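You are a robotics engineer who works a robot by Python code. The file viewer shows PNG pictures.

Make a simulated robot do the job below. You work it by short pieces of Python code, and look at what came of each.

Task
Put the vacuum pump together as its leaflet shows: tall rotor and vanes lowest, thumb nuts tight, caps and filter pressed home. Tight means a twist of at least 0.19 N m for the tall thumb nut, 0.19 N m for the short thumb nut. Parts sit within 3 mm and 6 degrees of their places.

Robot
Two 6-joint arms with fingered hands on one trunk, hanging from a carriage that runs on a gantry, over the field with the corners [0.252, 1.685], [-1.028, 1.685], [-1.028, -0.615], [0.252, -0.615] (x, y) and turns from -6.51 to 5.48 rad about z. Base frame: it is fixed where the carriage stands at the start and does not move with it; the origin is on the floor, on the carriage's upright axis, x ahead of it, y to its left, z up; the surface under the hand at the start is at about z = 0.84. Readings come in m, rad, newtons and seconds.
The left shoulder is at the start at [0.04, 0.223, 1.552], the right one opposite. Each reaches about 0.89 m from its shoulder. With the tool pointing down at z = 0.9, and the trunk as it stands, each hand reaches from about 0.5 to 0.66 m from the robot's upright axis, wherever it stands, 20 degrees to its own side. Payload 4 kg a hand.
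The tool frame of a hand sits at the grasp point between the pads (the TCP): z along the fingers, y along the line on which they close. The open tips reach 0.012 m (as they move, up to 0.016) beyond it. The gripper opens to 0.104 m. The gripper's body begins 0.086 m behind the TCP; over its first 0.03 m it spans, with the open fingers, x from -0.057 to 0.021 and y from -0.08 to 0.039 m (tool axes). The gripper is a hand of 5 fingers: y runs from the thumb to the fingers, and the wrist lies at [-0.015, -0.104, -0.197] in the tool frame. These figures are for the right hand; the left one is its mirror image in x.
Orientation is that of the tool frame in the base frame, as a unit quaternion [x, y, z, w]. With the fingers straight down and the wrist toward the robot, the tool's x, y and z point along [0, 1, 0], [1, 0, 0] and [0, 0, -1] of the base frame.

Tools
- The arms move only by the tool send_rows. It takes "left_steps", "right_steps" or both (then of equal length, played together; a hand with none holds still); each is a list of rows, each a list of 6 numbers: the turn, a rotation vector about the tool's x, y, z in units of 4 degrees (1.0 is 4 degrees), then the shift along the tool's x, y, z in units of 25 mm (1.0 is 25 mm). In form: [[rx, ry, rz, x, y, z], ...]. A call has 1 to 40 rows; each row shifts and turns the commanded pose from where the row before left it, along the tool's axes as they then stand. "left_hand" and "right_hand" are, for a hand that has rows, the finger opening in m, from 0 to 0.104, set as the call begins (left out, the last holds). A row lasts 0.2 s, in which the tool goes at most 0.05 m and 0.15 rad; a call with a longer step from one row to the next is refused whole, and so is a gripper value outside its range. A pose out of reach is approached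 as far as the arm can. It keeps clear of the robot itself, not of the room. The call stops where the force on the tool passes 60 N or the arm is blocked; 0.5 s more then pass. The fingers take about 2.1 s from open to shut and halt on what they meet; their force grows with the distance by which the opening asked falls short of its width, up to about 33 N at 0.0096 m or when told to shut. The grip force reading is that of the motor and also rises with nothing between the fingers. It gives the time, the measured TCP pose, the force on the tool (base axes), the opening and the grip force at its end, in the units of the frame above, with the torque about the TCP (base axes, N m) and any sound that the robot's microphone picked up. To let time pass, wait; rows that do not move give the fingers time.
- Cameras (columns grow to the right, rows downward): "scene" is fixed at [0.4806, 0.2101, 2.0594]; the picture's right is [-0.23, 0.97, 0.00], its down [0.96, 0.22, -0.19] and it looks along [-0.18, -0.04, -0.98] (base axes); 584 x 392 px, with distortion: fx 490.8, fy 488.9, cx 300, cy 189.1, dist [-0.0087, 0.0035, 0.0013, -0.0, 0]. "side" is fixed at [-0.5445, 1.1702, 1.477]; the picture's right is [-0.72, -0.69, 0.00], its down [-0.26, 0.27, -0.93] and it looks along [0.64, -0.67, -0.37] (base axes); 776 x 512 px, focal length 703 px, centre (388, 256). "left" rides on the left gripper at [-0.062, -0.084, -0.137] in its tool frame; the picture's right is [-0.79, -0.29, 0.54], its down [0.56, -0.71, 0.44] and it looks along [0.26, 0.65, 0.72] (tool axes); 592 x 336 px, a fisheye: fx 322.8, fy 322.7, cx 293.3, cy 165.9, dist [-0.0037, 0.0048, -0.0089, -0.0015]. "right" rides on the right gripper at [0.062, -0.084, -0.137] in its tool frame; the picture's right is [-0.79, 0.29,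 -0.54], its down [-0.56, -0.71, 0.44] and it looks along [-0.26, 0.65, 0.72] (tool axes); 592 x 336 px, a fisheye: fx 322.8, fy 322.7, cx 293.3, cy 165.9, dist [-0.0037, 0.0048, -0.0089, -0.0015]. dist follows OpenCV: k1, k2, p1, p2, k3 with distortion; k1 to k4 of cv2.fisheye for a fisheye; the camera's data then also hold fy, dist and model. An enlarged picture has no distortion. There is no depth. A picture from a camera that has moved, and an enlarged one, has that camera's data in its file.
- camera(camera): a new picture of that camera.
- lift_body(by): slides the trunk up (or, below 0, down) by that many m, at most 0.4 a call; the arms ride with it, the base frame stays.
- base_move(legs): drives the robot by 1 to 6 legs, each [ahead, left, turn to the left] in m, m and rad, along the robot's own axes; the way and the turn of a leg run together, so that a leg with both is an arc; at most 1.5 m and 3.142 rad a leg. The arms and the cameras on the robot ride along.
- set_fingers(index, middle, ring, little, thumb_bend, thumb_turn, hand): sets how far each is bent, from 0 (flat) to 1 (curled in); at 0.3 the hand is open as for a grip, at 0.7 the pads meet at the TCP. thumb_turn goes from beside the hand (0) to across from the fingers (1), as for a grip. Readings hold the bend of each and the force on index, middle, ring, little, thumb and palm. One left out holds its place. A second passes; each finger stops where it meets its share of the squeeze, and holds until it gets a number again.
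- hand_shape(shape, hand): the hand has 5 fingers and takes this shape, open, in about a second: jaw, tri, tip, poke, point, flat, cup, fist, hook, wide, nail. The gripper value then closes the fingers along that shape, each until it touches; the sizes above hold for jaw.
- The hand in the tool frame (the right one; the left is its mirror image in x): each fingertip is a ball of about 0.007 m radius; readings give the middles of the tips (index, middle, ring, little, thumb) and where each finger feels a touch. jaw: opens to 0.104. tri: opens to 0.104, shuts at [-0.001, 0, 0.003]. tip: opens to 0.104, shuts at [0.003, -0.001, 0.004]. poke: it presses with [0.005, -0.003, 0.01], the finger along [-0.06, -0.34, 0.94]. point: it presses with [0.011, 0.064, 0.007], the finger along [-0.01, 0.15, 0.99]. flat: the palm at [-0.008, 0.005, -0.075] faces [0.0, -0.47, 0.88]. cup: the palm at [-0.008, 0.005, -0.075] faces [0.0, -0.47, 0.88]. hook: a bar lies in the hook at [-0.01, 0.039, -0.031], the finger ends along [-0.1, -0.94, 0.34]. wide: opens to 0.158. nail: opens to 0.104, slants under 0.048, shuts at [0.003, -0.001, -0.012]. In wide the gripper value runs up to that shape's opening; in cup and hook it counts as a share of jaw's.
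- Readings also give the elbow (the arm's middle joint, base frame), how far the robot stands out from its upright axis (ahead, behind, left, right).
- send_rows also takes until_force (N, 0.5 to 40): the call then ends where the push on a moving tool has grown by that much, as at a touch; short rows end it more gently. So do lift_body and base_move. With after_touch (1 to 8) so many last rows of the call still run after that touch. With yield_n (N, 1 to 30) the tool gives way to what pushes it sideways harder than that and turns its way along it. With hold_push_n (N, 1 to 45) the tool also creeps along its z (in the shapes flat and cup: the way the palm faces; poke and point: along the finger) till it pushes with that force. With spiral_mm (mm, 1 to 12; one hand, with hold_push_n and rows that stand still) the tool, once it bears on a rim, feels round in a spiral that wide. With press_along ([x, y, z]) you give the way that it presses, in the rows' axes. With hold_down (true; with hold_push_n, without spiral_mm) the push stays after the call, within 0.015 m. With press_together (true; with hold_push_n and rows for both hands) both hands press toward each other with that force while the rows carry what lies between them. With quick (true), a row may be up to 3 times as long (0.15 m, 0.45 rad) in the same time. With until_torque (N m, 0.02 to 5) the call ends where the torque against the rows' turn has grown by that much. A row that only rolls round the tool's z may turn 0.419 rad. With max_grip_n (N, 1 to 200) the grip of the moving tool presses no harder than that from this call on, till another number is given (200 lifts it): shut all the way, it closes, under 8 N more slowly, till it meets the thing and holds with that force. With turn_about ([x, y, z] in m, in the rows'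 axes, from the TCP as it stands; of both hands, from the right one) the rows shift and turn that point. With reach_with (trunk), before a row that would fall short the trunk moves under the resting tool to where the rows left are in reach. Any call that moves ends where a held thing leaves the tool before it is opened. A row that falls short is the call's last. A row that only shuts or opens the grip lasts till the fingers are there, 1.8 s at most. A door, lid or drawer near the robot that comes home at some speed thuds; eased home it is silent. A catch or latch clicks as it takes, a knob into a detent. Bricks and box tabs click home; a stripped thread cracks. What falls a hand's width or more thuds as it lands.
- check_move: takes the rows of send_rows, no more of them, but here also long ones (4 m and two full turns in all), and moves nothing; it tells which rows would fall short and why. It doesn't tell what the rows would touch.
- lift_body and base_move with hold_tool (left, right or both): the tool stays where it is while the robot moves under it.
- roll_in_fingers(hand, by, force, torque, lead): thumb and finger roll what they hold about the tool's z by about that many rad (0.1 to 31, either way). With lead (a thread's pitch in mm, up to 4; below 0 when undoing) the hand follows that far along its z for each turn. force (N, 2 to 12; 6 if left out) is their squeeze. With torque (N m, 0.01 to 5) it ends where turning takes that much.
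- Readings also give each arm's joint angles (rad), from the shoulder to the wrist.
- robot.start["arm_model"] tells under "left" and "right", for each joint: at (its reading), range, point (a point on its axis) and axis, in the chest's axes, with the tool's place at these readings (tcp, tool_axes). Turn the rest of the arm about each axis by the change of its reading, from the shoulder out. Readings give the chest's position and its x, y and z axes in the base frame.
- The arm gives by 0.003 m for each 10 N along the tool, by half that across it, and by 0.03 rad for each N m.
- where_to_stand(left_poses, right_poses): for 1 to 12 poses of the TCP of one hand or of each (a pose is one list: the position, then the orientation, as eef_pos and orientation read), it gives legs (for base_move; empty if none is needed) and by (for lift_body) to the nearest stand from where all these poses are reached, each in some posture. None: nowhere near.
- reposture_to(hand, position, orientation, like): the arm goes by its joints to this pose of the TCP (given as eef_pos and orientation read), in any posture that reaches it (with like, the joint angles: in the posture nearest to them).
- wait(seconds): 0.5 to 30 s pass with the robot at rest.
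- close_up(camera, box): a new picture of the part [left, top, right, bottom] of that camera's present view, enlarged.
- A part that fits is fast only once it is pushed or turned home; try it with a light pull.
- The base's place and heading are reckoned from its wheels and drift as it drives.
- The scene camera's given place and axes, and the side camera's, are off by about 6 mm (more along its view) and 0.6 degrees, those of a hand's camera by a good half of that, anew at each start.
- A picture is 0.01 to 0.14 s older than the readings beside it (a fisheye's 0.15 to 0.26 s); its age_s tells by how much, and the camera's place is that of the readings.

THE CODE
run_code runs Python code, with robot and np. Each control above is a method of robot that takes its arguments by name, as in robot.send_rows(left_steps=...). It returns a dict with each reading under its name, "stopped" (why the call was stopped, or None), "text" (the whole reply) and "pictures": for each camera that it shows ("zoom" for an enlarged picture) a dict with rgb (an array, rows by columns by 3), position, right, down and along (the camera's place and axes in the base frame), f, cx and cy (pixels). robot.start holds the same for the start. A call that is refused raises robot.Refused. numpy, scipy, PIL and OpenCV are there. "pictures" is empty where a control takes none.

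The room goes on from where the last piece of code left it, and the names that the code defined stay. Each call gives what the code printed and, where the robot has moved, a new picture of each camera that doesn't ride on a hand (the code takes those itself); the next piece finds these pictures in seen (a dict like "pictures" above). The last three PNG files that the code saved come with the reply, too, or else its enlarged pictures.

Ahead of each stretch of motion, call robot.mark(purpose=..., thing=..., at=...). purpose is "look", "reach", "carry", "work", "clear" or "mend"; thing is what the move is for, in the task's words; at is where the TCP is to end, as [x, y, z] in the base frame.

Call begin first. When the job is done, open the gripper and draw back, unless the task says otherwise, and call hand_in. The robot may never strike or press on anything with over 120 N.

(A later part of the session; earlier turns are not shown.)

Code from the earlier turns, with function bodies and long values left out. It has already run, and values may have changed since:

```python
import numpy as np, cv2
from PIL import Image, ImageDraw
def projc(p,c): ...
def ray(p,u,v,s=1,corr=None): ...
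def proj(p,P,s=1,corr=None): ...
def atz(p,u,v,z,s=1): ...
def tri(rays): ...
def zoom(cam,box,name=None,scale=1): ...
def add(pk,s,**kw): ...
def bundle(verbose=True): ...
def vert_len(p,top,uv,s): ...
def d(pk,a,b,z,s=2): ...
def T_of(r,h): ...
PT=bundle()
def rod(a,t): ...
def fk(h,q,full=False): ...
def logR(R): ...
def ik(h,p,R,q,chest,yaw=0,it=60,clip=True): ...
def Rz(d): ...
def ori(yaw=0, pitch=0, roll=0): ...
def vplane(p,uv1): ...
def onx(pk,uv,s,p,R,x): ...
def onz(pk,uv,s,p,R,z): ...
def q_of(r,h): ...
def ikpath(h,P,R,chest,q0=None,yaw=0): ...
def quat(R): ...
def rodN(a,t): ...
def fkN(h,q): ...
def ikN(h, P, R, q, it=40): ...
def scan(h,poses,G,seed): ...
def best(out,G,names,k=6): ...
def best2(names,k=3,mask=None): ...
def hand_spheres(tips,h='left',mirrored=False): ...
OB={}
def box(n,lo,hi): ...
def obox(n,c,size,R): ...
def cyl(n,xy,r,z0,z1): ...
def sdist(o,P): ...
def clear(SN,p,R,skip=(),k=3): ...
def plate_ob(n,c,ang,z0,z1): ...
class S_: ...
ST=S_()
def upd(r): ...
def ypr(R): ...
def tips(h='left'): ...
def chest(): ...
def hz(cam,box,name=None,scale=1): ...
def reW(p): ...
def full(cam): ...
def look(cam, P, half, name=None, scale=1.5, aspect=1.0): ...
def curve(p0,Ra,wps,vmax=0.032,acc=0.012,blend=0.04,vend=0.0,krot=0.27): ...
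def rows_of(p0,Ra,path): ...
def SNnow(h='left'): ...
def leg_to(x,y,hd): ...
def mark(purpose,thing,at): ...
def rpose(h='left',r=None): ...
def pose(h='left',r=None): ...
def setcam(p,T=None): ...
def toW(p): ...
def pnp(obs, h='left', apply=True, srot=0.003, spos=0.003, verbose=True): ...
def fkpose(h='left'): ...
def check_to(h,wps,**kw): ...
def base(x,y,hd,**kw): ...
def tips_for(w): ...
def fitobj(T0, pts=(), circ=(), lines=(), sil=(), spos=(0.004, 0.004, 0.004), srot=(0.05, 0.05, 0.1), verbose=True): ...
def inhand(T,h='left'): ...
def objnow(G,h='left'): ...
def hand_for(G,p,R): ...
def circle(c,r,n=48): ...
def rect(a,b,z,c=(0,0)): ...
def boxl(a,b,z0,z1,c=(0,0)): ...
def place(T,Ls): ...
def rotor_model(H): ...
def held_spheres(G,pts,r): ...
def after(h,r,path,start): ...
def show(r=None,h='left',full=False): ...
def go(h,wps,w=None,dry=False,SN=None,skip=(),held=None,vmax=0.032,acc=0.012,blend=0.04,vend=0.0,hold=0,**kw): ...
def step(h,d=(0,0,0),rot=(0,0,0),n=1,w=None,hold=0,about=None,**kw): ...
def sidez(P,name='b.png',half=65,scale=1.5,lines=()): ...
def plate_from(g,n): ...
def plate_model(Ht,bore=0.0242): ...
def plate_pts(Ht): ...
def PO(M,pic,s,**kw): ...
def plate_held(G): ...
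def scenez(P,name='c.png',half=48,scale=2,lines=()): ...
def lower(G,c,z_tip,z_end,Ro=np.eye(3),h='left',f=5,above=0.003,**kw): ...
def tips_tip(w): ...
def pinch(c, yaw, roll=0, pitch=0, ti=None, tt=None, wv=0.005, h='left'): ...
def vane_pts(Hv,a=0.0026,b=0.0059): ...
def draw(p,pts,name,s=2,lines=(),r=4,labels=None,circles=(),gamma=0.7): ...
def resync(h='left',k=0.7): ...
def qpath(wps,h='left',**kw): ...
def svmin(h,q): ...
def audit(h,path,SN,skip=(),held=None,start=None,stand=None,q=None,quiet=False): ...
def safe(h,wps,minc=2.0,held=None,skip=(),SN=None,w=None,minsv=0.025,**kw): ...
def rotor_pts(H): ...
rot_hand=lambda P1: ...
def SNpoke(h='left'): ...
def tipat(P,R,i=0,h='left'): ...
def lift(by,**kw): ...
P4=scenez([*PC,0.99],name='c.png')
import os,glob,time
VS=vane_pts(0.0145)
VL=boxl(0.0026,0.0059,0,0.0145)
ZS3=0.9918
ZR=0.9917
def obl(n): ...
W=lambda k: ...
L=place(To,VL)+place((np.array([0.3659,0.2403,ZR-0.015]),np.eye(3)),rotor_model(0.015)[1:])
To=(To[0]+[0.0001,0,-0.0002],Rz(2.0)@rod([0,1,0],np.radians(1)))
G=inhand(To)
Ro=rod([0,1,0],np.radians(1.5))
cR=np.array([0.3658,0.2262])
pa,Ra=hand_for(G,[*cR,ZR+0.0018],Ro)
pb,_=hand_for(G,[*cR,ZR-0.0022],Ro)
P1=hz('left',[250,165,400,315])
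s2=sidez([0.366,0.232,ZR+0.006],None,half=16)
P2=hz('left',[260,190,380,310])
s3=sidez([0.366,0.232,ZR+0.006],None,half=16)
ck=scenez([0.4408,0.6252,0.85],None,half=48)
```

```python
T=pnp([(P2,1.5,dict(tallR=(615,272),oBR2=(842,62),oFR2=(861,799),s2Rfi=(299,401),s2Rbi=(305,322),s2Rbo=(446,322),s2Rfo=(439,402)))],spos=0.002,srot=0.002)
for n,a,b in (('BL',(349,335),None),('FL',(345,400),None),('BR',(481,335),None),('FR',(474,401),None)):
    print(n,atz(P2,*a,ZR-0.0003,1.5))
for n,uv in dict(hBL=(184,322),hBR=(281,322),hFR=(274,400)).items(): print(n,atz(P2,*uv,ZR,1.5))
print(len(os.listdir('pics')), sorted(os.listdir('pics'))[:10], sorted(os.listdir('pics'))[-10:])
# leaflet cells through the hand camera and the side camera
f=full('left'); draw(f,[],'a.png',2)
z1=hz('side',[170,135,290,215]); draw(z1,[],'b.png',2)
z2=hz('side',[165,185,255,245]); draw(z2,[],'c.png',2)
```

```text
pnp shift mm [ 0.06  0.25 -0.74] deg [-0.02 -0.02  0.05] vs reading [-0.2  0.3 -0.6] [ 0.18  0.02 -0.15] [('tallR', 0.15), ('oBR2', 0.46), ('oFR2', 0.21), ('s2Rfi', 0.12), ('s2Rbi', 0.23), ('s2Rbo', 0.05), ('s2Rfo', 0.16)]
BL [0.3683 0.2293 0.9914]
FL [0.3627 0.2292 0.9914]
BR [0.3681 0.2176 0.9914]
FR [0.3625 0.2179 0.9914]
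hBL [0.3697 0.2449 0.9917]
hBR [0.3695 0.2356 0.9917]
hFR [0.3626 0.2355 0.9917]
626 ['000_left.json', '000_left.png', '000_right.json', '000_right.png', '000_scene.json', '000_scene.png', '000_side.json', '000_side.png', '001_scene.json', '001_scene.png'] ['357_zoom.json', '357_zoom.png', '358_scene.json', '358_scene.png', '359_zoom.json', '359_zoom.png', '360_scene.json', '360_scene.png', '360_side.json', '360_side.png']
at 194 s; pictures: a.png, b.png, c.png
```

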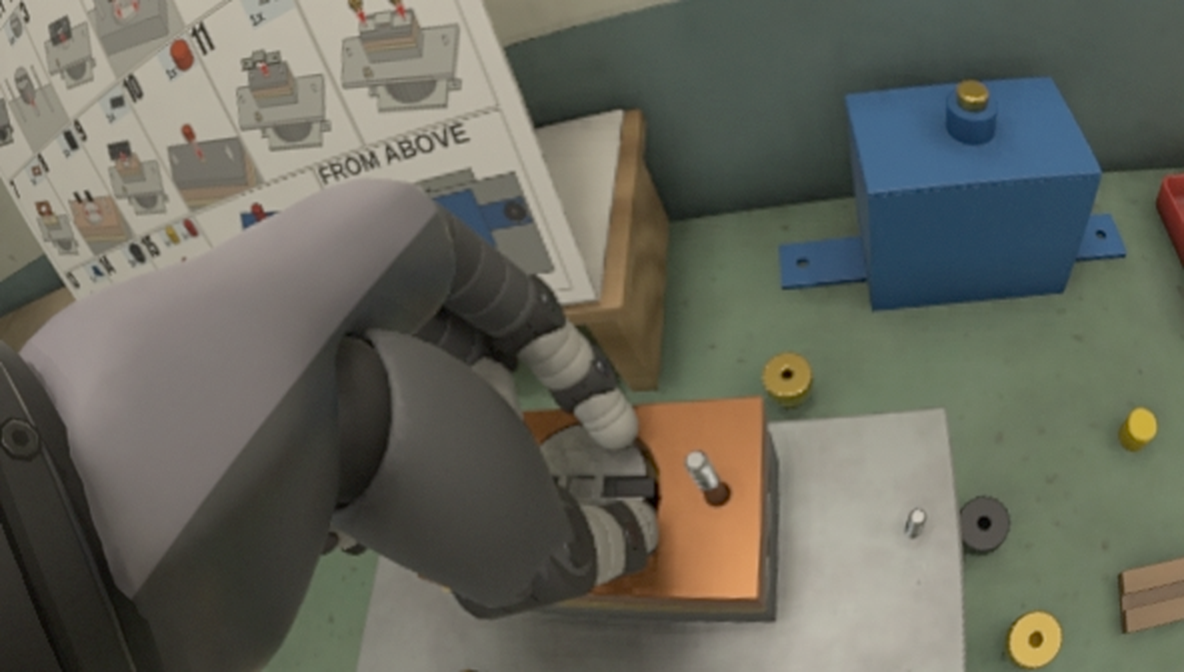

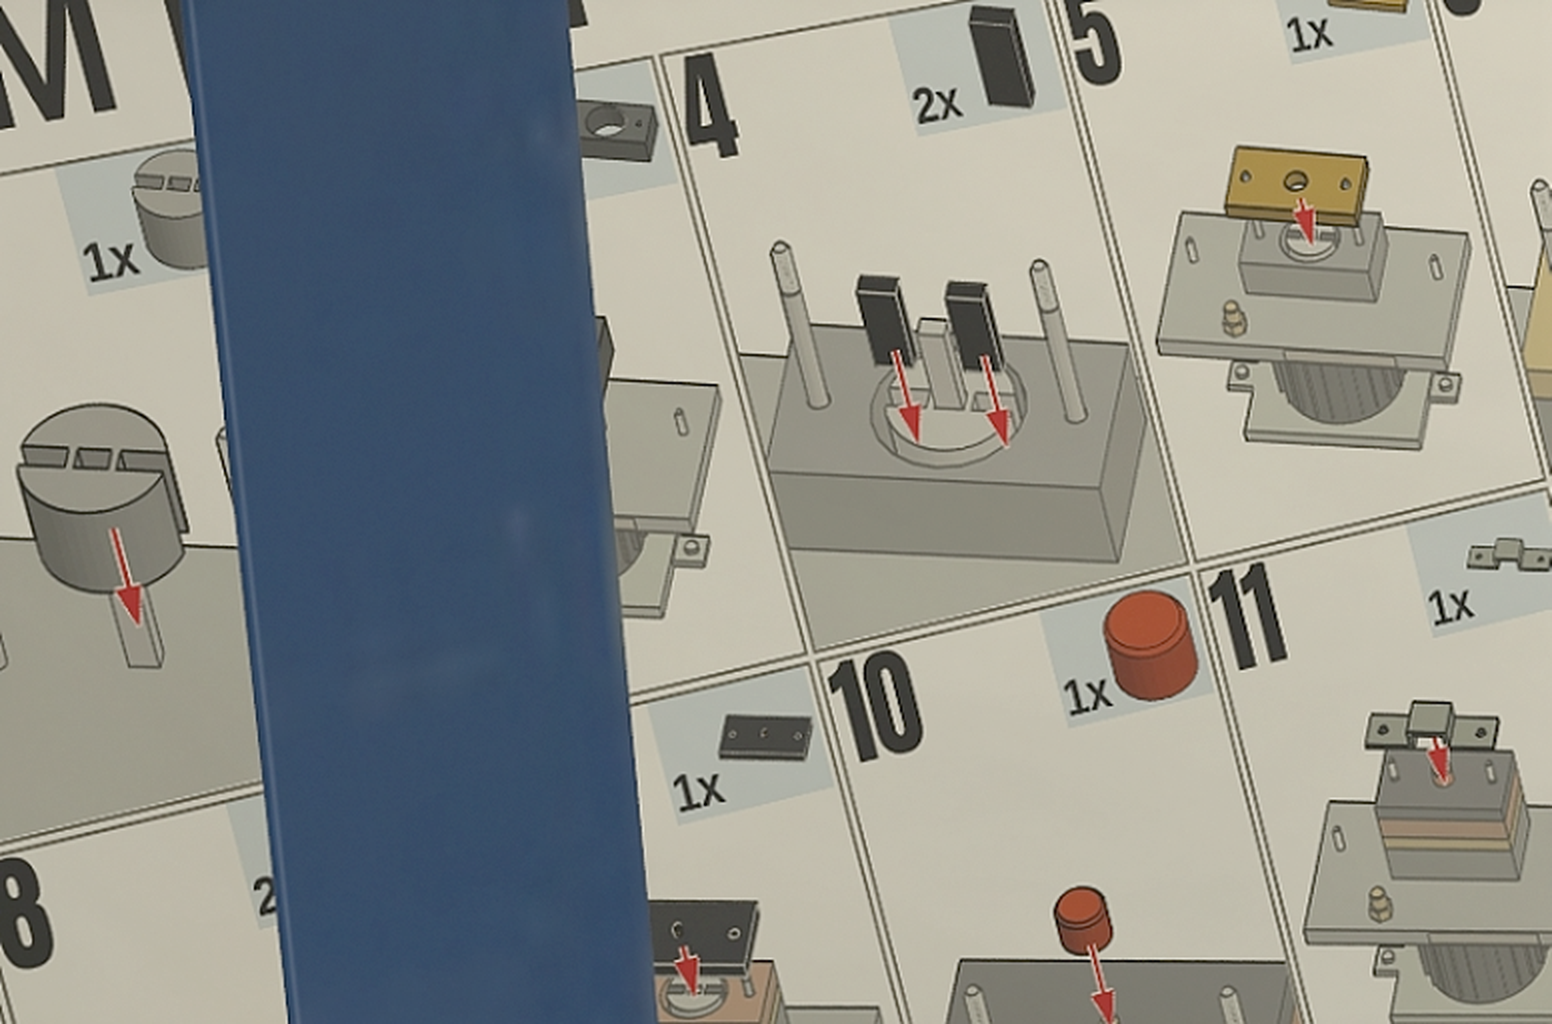

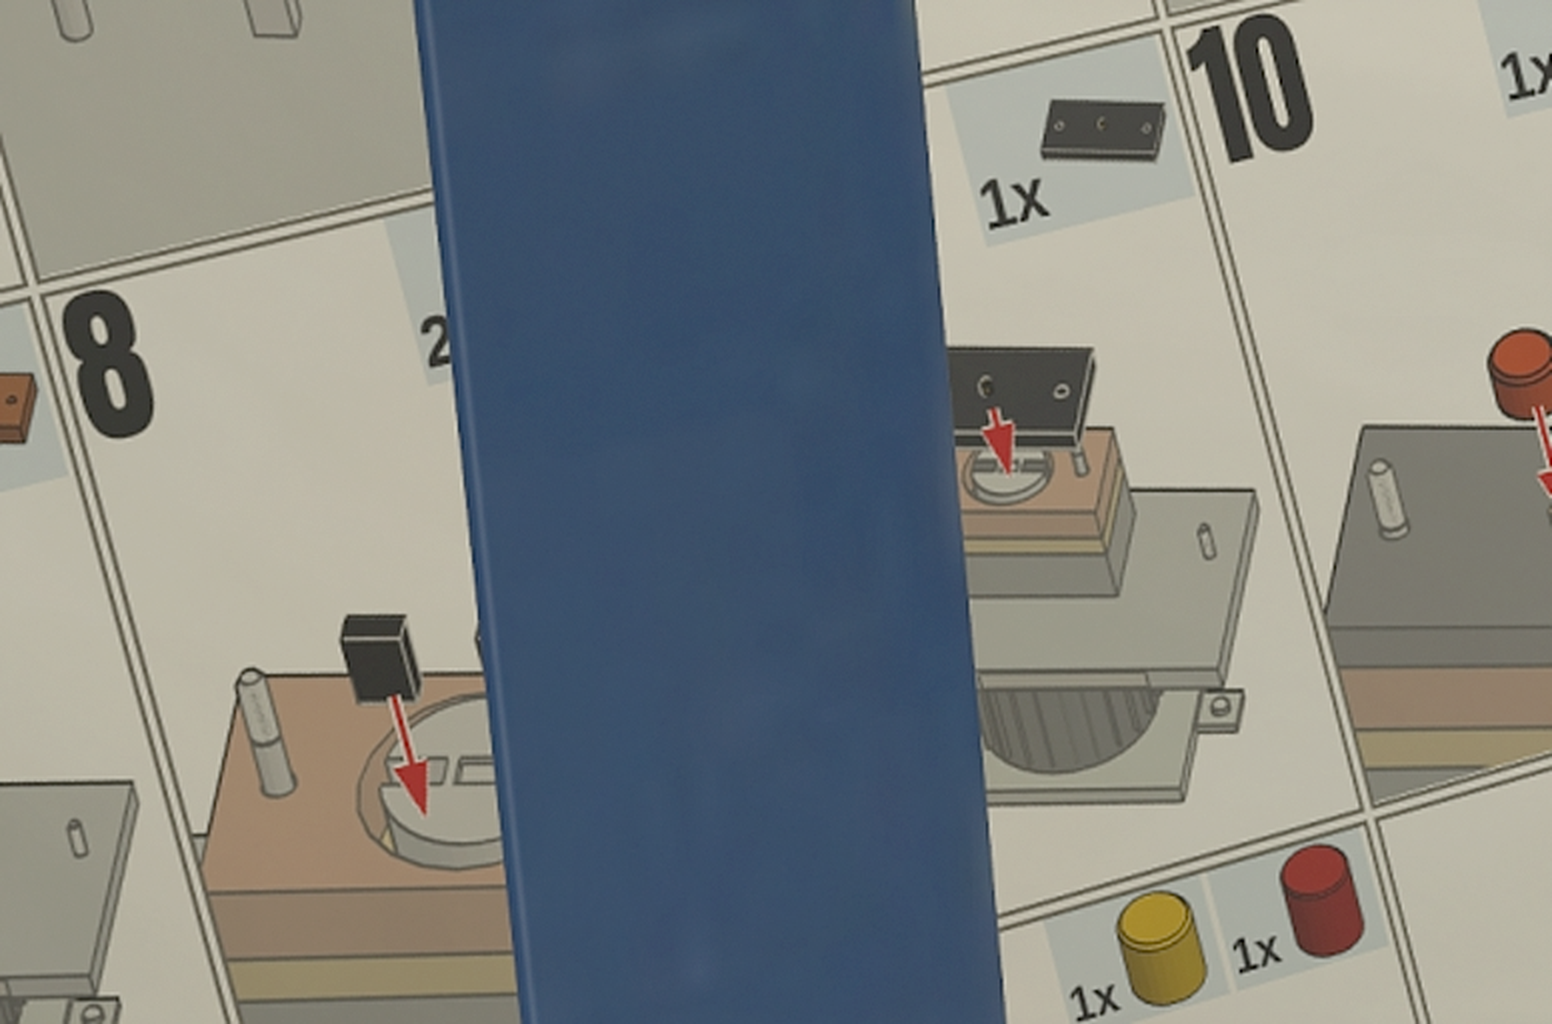

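```python
import json
js=sorted(glob.glob('pics/*_zoom.json'))
print(json.load(open(js[-1])).keys())
rows=[]
for j in js:
    d_=json.load(open(j)); pos=np.array(d_['position']); al=np.array(d_['along'])
    cam='scene' if pos[2]>2 else 'side' if pos[1]>1.1 else 'hand'
    rows.append((os.path.basename(j)[:3],cam,round(d_['f'])))
print(rows[60:170])
```

```text
dict_keys(['position', 'right', 'down', 'along', 'f', 'cx', 'cy', 'age_s'])
[('124', 'side', 4198), ('128', 'hand', 1454), ('130', 'side', 4198), ('134', 'hand', 1214), ('136', 'side', 4198), ('140', 'side', 4198), ('145', 'hand', 792), ('147', 'side', 4198), ('151', 'hand', 1454), ('153', 'side', 4198), ('157', 'hand', 1134), ('159', 'side', 4198), ('161', 'hand', 1134), ('163', 'hand', 1134), ('165', 'side', 4198), ('169', 'side', 4198), ('175', 'side', 4198), ('182', 'hand', 642), ('188', 'hand', 642), ('192', 'hand', 828), ('194', 'side', 4198), ('199', 'side', 4198), ('201', 'scene', 2985), ('205', 'side', 4198), ('209', 'side', 4198), ('213', 'side', 4198), ('217', 'hand', 642), ('221', 'hand', 1175), ('225', 'hand', 966), ('227', 'side', 4198), ('231', 'side', 4198), ('237', 'side', 3411), ('244', 'scene', 2551), ('246', 'side', 4198), ('251', 'hand', 642), ('262', 'side', 4198), ('264', 'scene', 2985), ('268', 'side', 4198), ('272', 'side', 4198), ('277', 'scene', 2985), ('282', 'scene', 2985), ('285', 'hand', 792), ('287', 'side', 4198), ('290', 'side', 6822), ('293', 'hand', 1134), ('295', 'side', 7797), ('301', 'hand', 1134), ('303', 'side', 8270), ('306', 'side', 11254), ('308', 'hand', 1134), ('310', 'side', 11254), ('312', 'hand', 2208), ('314', 'side', 11254), ('316', 'hand', 2208), ('318', 'side', 11254), ('321', 'hand', 1929), ('323', 'side', 11254), ('328', 'side', 3899), ('330', 'scene', 2377),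 ('333', 'hand', 792), ('335', 'side', 8270), ('339', 'hand', 1134), ('341', 'side', 10913), ('345', 'hand', 1134), ('347', 'side', 11254), ('350', 'hand', 1134), ('352', 'side', 11254), ('355', 'hand', 1419), ('357', 'side', 11254), ('359', 'scene', 2977), ('362', 'side', 4502), ('363', 'side', 6002)]
at 194 s; pictures: none, as the robot has not moved
```

```python
ids=['157','159','161','163','165','169','175','182','188','192','194','199']
sheet=Image.new('RGB',(4*400,3*340))
for i,k in enumerate(ids):
    im=Image.open('pics/%s_zoom.png'%k).convert('RGB'); im.thumbnail((400,340)); ImageDraw.Draw(im).text((3,3),k,fill=(255,0,255)); sheet.paste(im,((i%4)*400,(i//4)*340))
sheet.save('a.png')
```

```text
at 194 s; pictures: a.png
```

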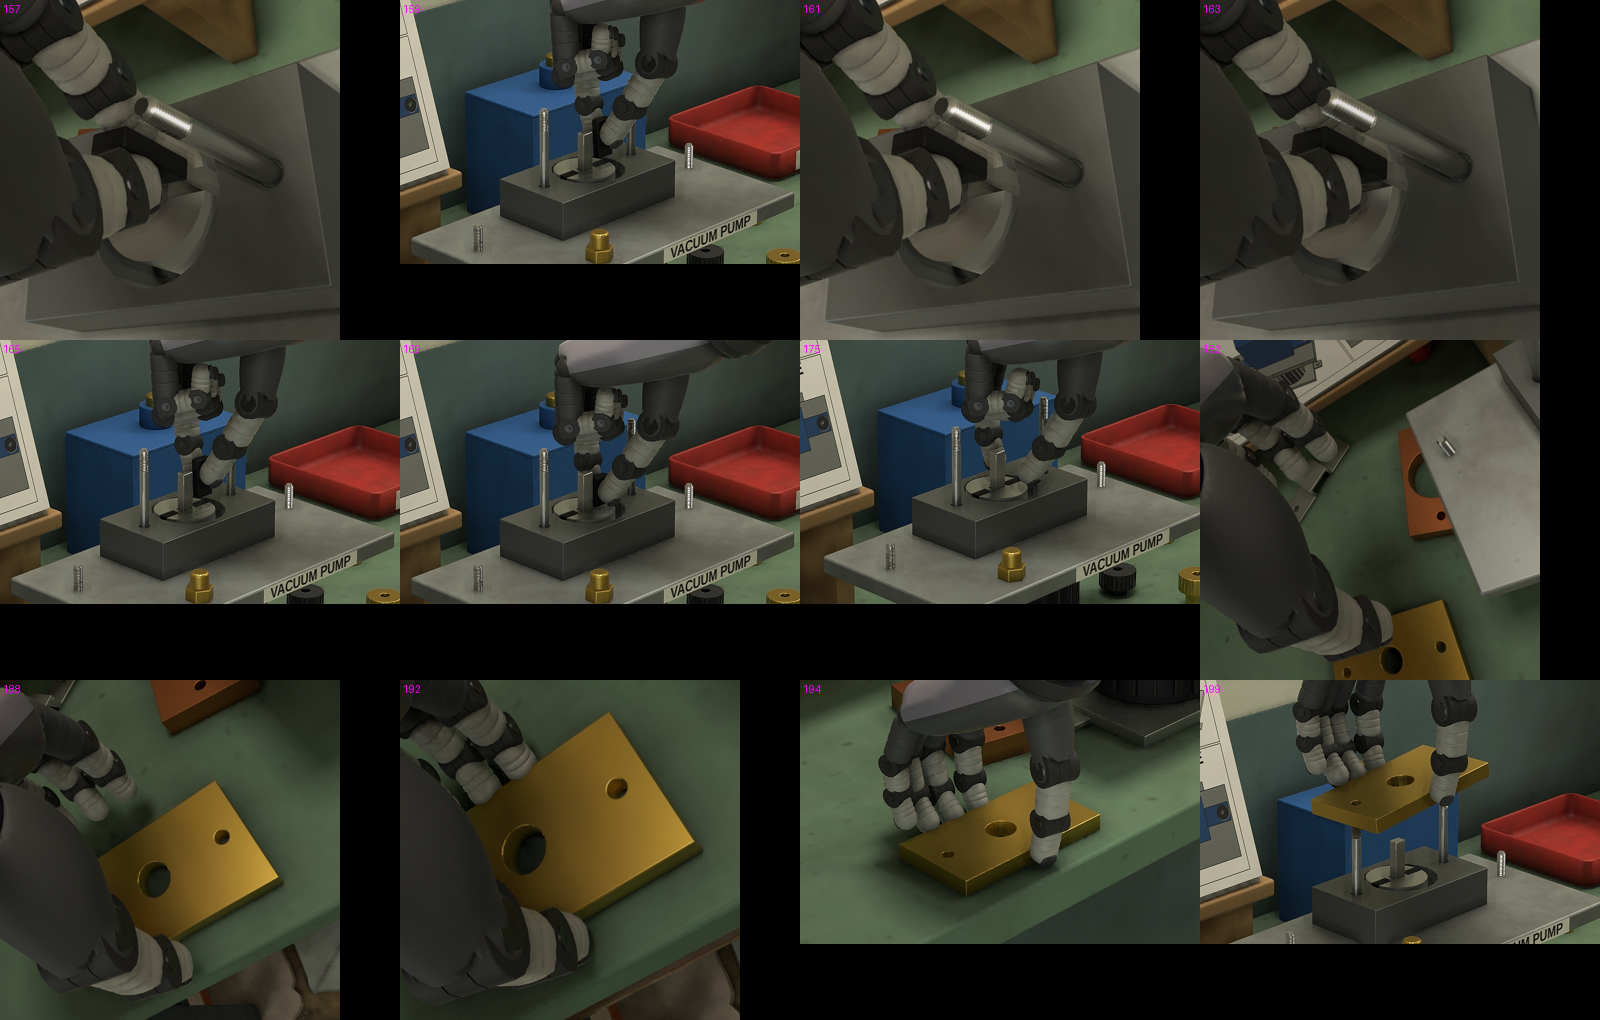

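```python
def loadpic(k,kind='zoom',cam=None):
    d_=json.load(open('pics/%s_%s.json'%(k,kind))); d_['rgb']=np.array(Image.open('pics/%s_%s.png'%(k,kind)).convert('RGB')); d_['cam']=cam; return d_
def crop(p,P,half,name,sc,lines=(),pts=()):
    u,v=proj(p,np.array(P)); l=int(u-half); t=int(v-half*0.66); q=dict(p); q['rgb']=np.ascontiguousarray(p['rgb'][max(t,0):t+int(1.32*half),max(l,0):l+2*half]); q['cx']=p['cx']-max(l,0); q['cy']=p['cy']-max(t,0)
    draw(q,list(pts),name,sc,lines=lines); return q
zt=0.9651
Ls=[rect(0.0027,0.006,zt,(0.3659,0.2400+s_*0.0138)) for s_ in(1,-1)]
q1=crop(loadpic('199',cam='side'),[0.366,0.24,zt],100,'a.png',6,Ls)
q1=crop(loadpic('199',cam='side'),[0.366,0.24,zt],100,'b.png',6)
print([f for f in sorted(os.listdir('pics')) if '176'<f[:3]<'197' and f.endswith('png')])
q2=crop(loadpic('205',cam='side'),[0.366,0.24,zt],100,'c.png',6)
```

```text
['182_zoom.png', '183_scene.png', '183_side.png', '185_scene.png', '185_side.png', '188_zoom.png', '189_scene.png', '189_side.png', '192_zoom.png', '193_side.png', '194_zoom.png', '195_scene.png', '195_side.png']
at 194 s; pictures: a.png, b.png, c.png
```

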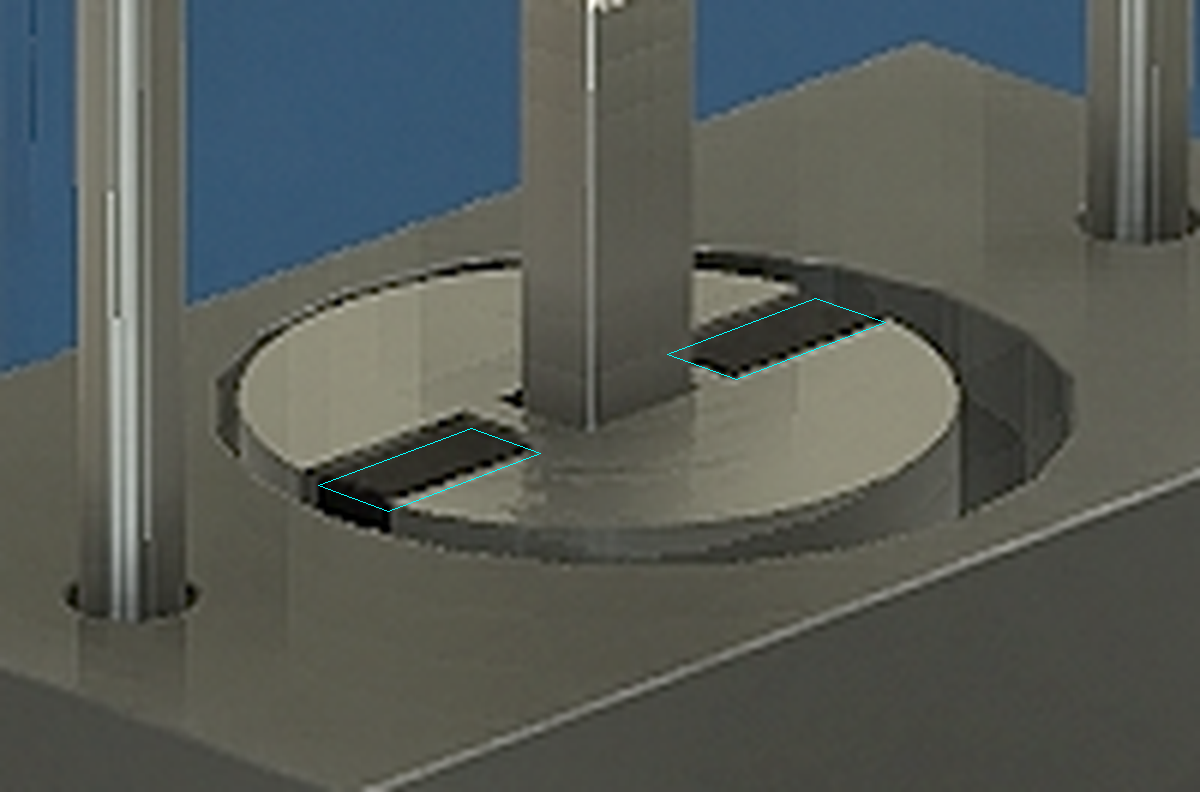

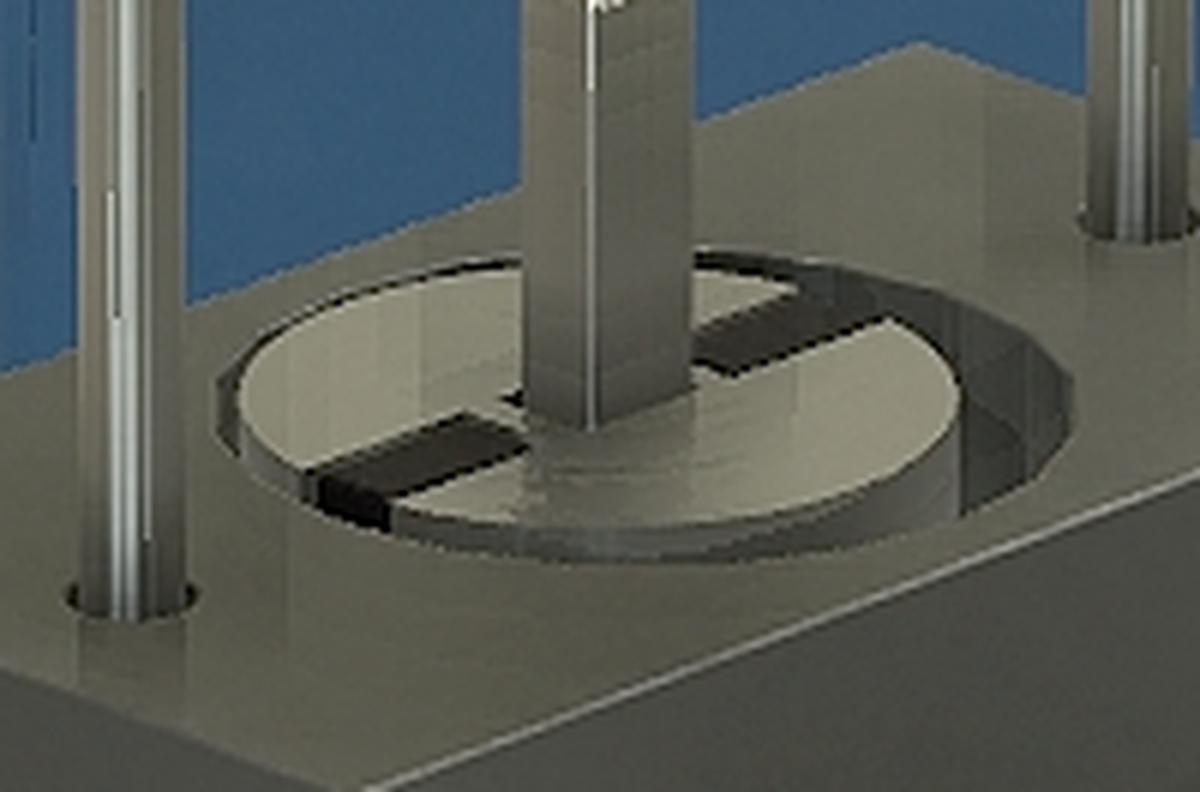

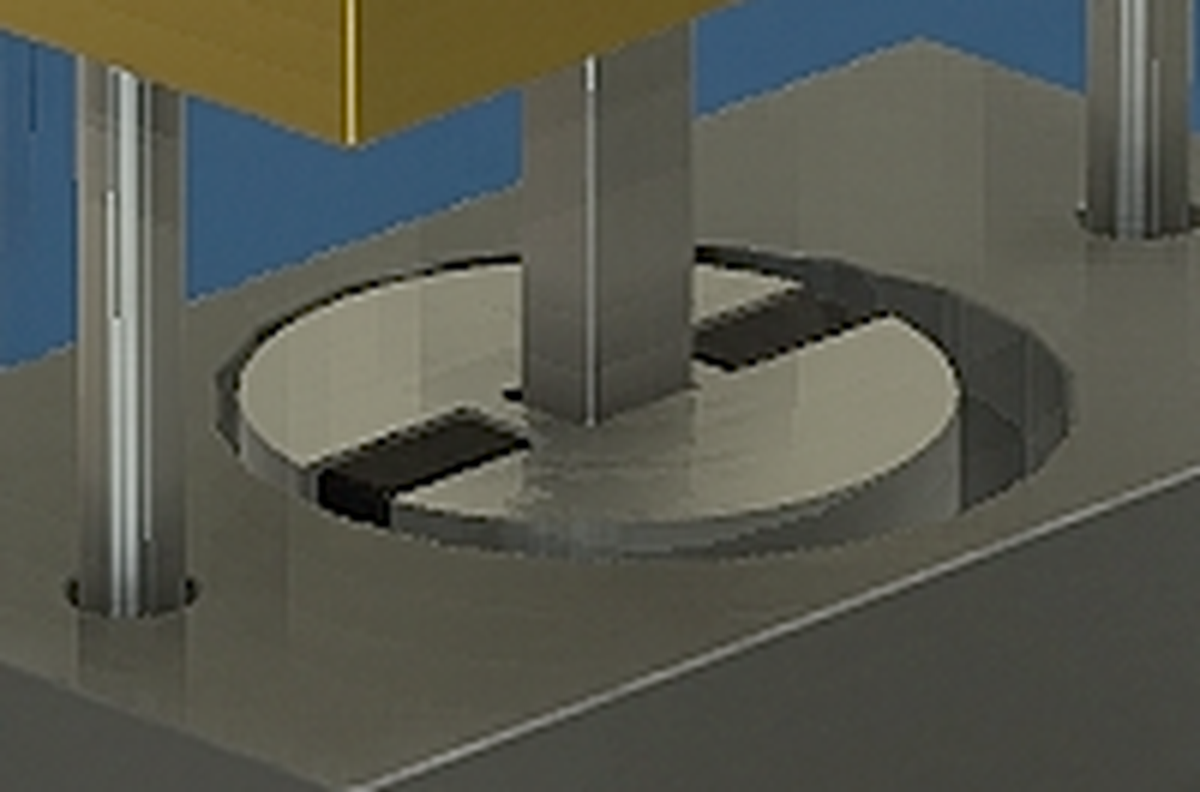

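```python
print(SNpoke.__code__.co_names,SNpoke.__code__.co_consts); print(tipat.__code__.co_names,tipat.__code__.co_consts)
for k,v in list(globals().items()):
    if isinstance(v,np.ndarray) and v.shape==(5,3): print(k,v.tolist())
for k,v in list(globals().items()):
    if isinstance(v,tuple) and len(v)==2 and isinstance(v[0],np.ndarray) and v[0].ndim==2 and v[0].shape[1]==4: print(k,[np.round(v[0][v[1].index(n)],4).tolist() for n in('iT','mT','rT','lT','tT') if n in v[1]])
import re
t=open('printed.txt').read(); print(len(t))
sheet=Image.new('RGB',(3*520,2*400))
for i,k in enumerate(['237','246','251','231','227','221']):
    im=Image.open('pics/%s_zoom.png'%k).convert('RGB'); im.thumbnail((520,400)); ImageDraw.Draw(im).text((3,3),k,fill=(255,0,255)); sheet.paste(im,((i%3)*520,(i//3)*400))
sheet.save('a.png')
```

```text
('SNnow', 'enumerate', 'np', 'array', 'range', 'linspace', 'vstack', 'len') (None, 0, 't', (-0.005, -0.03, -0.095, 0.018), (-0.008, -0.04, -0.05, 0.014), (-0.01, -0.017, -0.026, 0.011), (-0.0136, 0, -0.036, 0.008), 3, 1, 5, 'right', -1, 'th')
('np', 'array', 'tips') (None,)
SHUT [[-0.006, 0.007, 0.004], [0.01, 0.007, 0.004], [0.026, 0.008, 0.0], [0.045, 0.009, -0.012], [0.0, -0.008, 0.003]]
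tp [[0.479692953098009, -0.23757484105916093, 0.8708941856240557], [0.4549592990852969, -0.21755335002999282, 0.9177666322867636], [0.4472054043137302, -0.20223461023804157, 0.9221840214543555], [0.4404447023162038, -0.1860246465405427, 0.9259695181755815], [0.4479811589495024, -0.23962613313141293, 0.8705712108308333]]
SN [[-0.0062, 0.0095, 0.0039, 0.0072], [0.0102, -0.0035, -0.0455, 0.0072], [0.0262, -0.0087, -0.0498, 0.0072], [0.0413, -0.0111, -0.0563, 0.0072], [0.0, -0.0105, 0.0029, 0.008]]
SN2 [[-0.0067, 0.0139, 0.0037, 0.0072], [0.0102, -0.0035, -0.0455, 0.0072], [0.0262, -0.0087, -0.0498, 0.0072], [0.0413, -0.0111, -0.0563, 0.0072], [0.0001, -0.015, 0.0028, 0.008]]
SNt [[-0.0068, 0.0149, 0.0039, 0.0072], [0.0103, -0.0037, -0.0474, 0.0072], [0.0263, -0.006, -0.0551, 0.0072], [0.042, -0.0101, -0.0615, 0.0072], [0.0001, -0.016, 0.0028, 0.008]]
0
at 194 s; pictures: a.png
```

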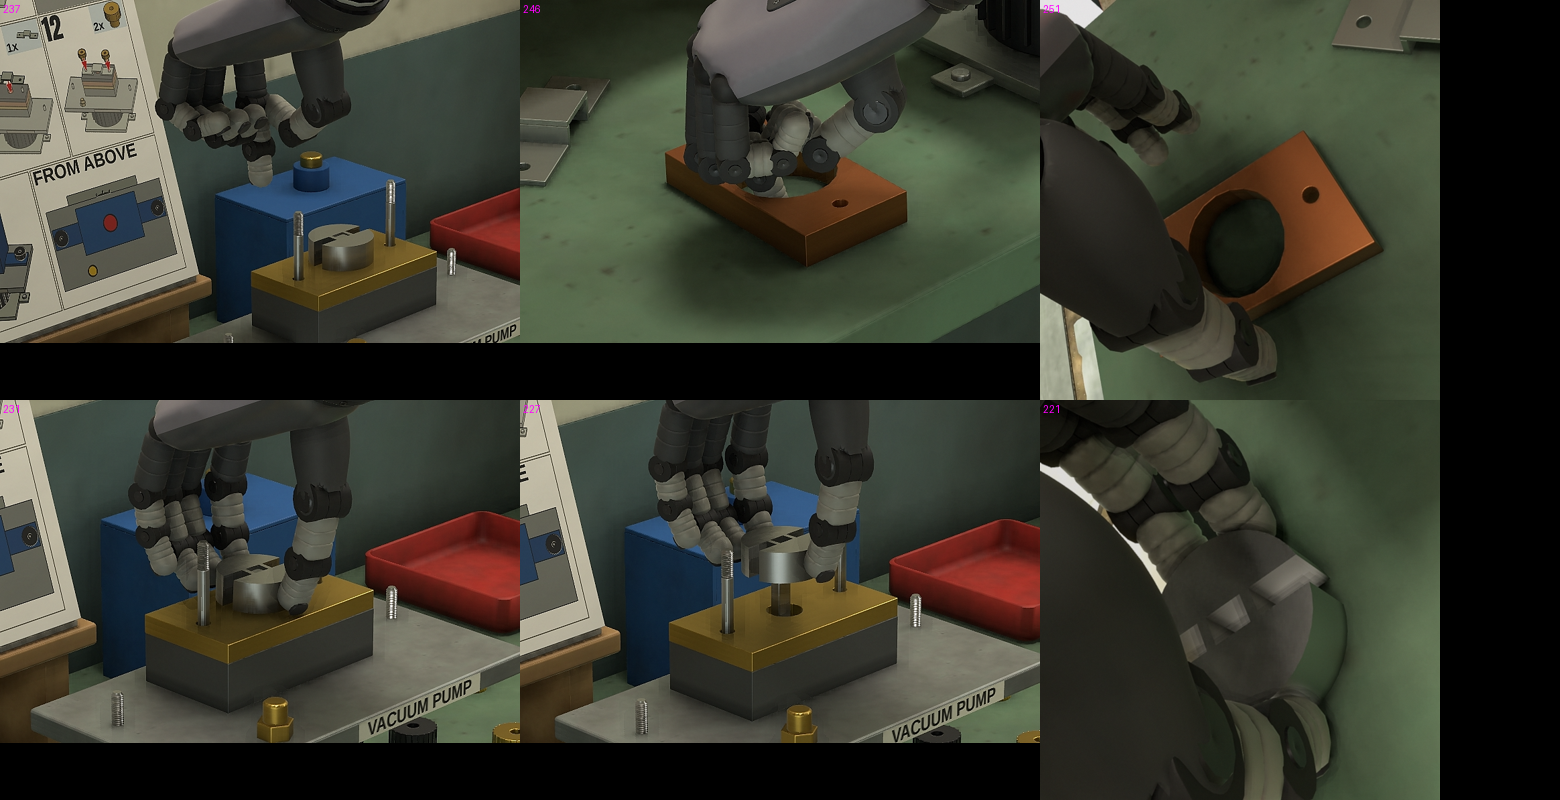

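```python
def SN_fake(tp_,fn,h='left'):
    old=ST.last; d_=dict(old); d_[h+'_fingertips']=np.array(tp_).tolist(); ST.last=d_
    try: return fn(h)
    finally: ST.last=old
TPK=np.array([[-0.005,-0.001,0.0035],[0.0102,-0.0035,-0.0455],[0.0262,-0.0087,-0.0498],[0.0413,-0.0111,-0.0563],[-0.0136,0,-0.036]])
SNK=SN_fake(TPK,SNpoke)
c_,y_=chest()
for yw,pi_,ro in ((26,12,-10),(26,12,0),(20,15,-5),(10,15,0),(26,5,-5)):
    R=ori(yw,pi_,ro); o=[]
    for yy in (0.2240,0.2275,0.256,0.2535):
        p=np.array([0.3657,yy,ZR+0.0065])-R@TPK[0]; o.append(clear(SNK,p,R,skip=['stack','shaft'],k=1)[0])
    q,e,m,pt=ik('left',p,R,q_of(ST.last,'left'),c_,y_); print(yw,pi_,ro,o,round(svmin('left',q),3))
```

```text
26 12 -10 [(9.2, 'studR', 'th'), (10.0, 'studL', 'r1'), (6.1, 'studL', 'm2'), (6.4, 'studL', 'm1')] 0.041
26 12 0 [(4.6, 'studR', 'th'), (6.7, 'studR', 'th'), (10.0, 'studL', 'm1'), (10.9, 'studL', 'm1')] 0.049
20 15 -5 [(9.1, 'studR', 'th'), (11.5, 'studR', 'th'), (8.0, 'studL', 'm2'), (8.9, 'studL', 'm1')] 0.039
10 15 0 [(9.8, 'studR', 'th'), (12.2, 'studR', 'th'), (9.2, 'studL', 'm2'), (10.3, 'studL', 'm2')] 0.04
26 5 -5 [(6.9, 'studR', 'th'), (9.3, 'studR', 'th'), (6.9, 'studL', 'm2'), (7.5, 'studL', 'm1')] 0.045
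at 194 s; pictures: none, as the robot has not moved
```

```python
RK=ori(20,15,-5); cK=np.array([0.3656,0.2240,ZR+0.0065])
ph=cK+[0,0,0.016]-RK@TPK[0]
mark('mend','short vane',ph)
r=safe('left',[(ph,RK)],SN=SNnow('left'),minc=2,vmax=0.02)
r=upd(robot.hand_shape(shape='poke',hand='left')); show(r,'left',True)
p,R=pose('left'); tp=tips('left')@R.T+p; print(tp[0])
s3=sidez([0.366,0.232,ZR+0.012],None,half=20); draw(s3,[tp[0]],'b.png',1.5)
P2=hz('left',[260,190,380,310]); draw(P2,[tp[0],PT['tallR'],PT['oBR2'],PT['oFR2']],'a.png',1.5)
```

```text
rows 6 ik err 0.0000 margin 0.97 dq 0.12 sv 0.034@5 clear [(4.2, 'stack', 'tT', 0), (11.1, 'studL', 'r1', 0), (11.7, 'shaft', 'iT', 0), (13.4, 'studR', 'tT', 0)] arm (165.1, 'studR', 'arm')
t 195.5 stop  | p [0.3641 0.2287 1.017 ] ypr [19.97 14.89 -5.04] F [0.9, 0.2, -0.2] M [0.01, 0.0, -0.03] w 0.0166 ff [0.1, 0.0, 0.0, 0.0, 0.0, 0.0]
  cur [0.364  0.229  1.0174] reading-cur mm [ 0.1 -0.3 -0.4] deg [-0.08  0.09 -0.04]
t 197.1 stop  | p [0.3639 0.2292 1.017 ] ypr [20.09 14.87 -5.22] F [0.2, 0.1, -0.3] M [0.03, -0.01, 0.01] w 0.0 ff [0.1, 0.0, 0.1, 0.0, 0.0, 0.0]
  tips [[-0.0064, 0.0027, 0.004], [0.0102, -0.0038, -0.0437], [0.0255, -0.0065, -0.0492], [0.0418, -0.0086, -0.055], [-0.0139, 0.0004, -0.0362]] bend [0.7, 0.91, 0.91, 0.91, 1.0, 0.89] q [-0.183, 1.22, 0.0, 1.26, 0.955, -0.408, 0.522] chest [-0.2407, -0.4334, 1.3735]
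[0.3695 0.2239 1.0148]
at 197 s; pictures: scene, side, b.png, a.png
```

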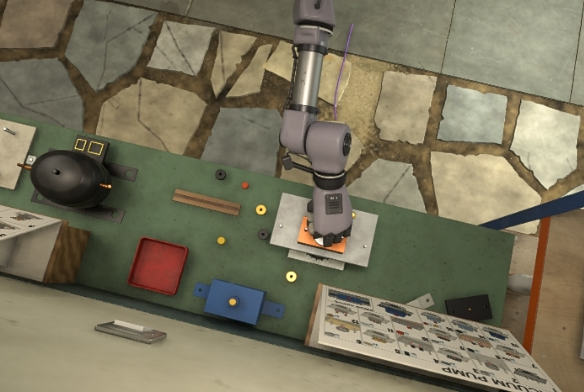

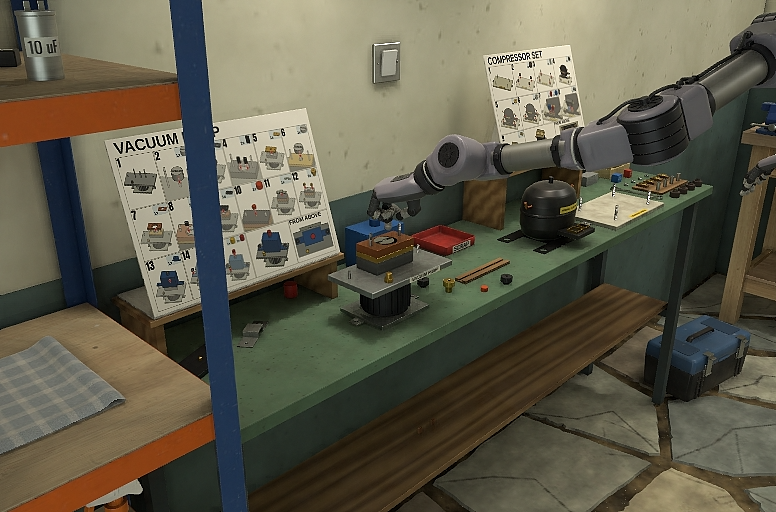

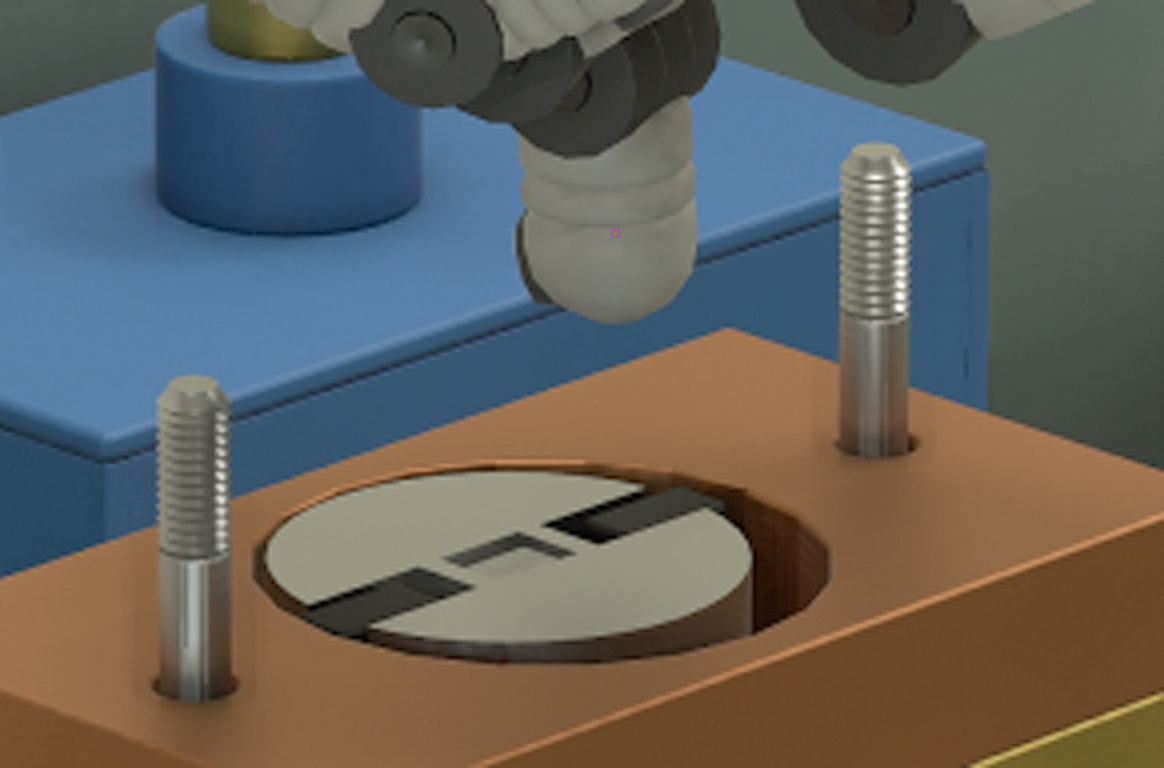

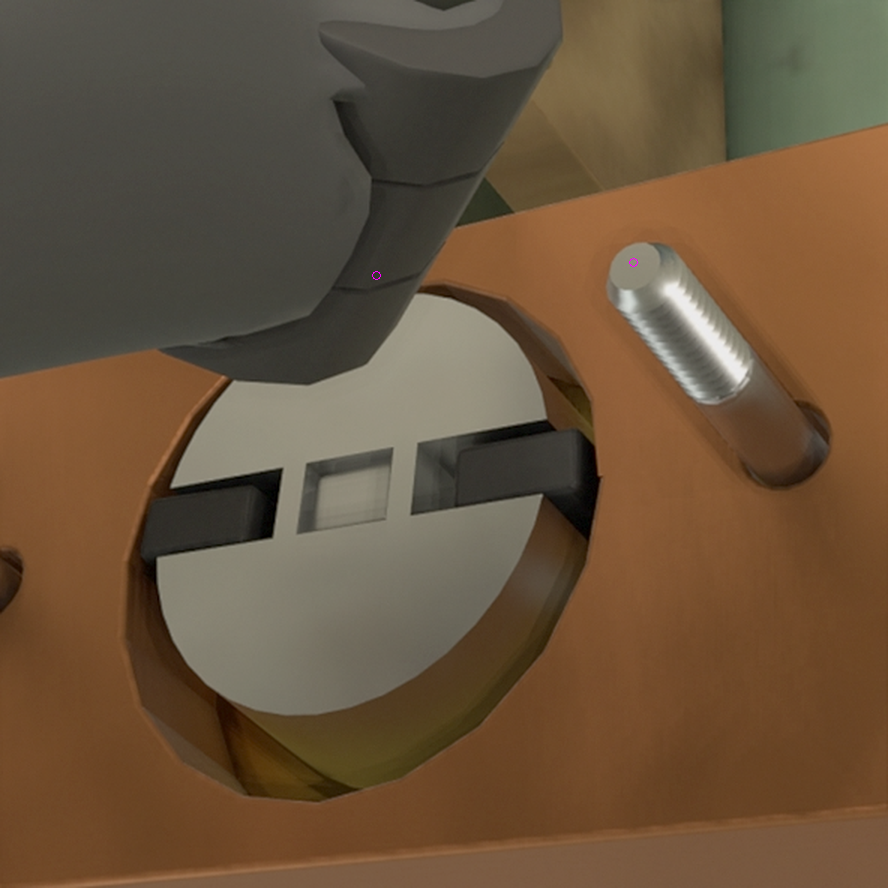

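```python
T=pnp([(P2,1.5,dict(tallR=(636,266),s2Rfi=(411,514),s2Rbi=(417,443),s2Rbo=(548,421),s2Rfo=(543,493),s2Lbi=(283,468),s2Lfi=(273,537)))],spos=0.001,srot=0.002)
for n,a in (('A BL',(148,497)),('A BR',(260,484)),('B BL',(457,448)),('B BR',(579,429))): print(n,atz(P2,*a,ZR-0.0003,1.5))
TK=np.array([-0.0062,0.0027,0.0043])
c1=np.array([0.3657,0.2214,ZR+0.0070])
pa=c1+[0,0,0.003]-RK@TK; pb=c1+[0,0,-0.003]-RK@TK
print(clear(SNpoke('left'),pb,RK,skip=['stack','shaft']))
mark('mend','short vane',c1-RK@TK)
path=curve(*pose('left'),[(pa,RK)],0.008,0.005,0.01,0.002)+[(pa+(pb-pa)*t,RK) for t in np.linspace(0,1,7)[1:]]
st=pose('left'); r=upd(robot.send_rows(left_steps=rows_of(*st,path),until_force=2.5)); after('left',r,path,st)
p,R=pose('left'); print(p+R@TK)
s3=sidez([0.366,0.232,ZR+0.006],None,half=16); draw(s3,[p+R@TK],'b.png',1.5)
```

```text
pnp shift mm [0.09 0.01 0.16] deg [-0.02  0.    0.02] vs reading [ 0.1 -0.2  0.6] [ 0.23 -0.05 -0.02] [('tallR', 0.14), ('s2Rfi', 0.15), ('s2Rbi', 0.14), ('s2Rbo', 0.26), ('s2Rfo', 0.05), ('s2Lbi', 0.01), ('s2Lfi', 0.15)]
A BL [0.3695 0.2628 0.9914]
A BR [0.3685 0.25   0.9914]
B BL [0.3682 0.2294 0.9914]
B BR [0.3678 0.2177 0.9914]
[(9.3, 'studR', 'th'), (16.1, 'studL', 'l1'), (49.3, 'plate', 'iT')]
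t 199.7 stop stopped in row 9 (left hand): the force on the tool changed by as much as was asked; the commanded pose now lies on the row's line, as far along as th | p [0.3586 0.2259 1.0022] ypr [20.09 14.87 -5.22] F [-0.7, 0.5, -0.2] M [-0.01, -0.03, -0.01] w 0.0 ff [0.4, 0.0, 0.0, 0.1, 0.0, 0.0]
  extra {'left_touch': [[-0.0048, -0.0031, 0.0096], None, None, None, None]}
  cur [0.3601 0.2263 1.0022] reading-cur mm [-1.5 -0.4  0. ] deg [-0.25  0.05  0.03]
[0.3657 0.2214 0.9993]
at 200 s; pictures: scene, side, b.png
```

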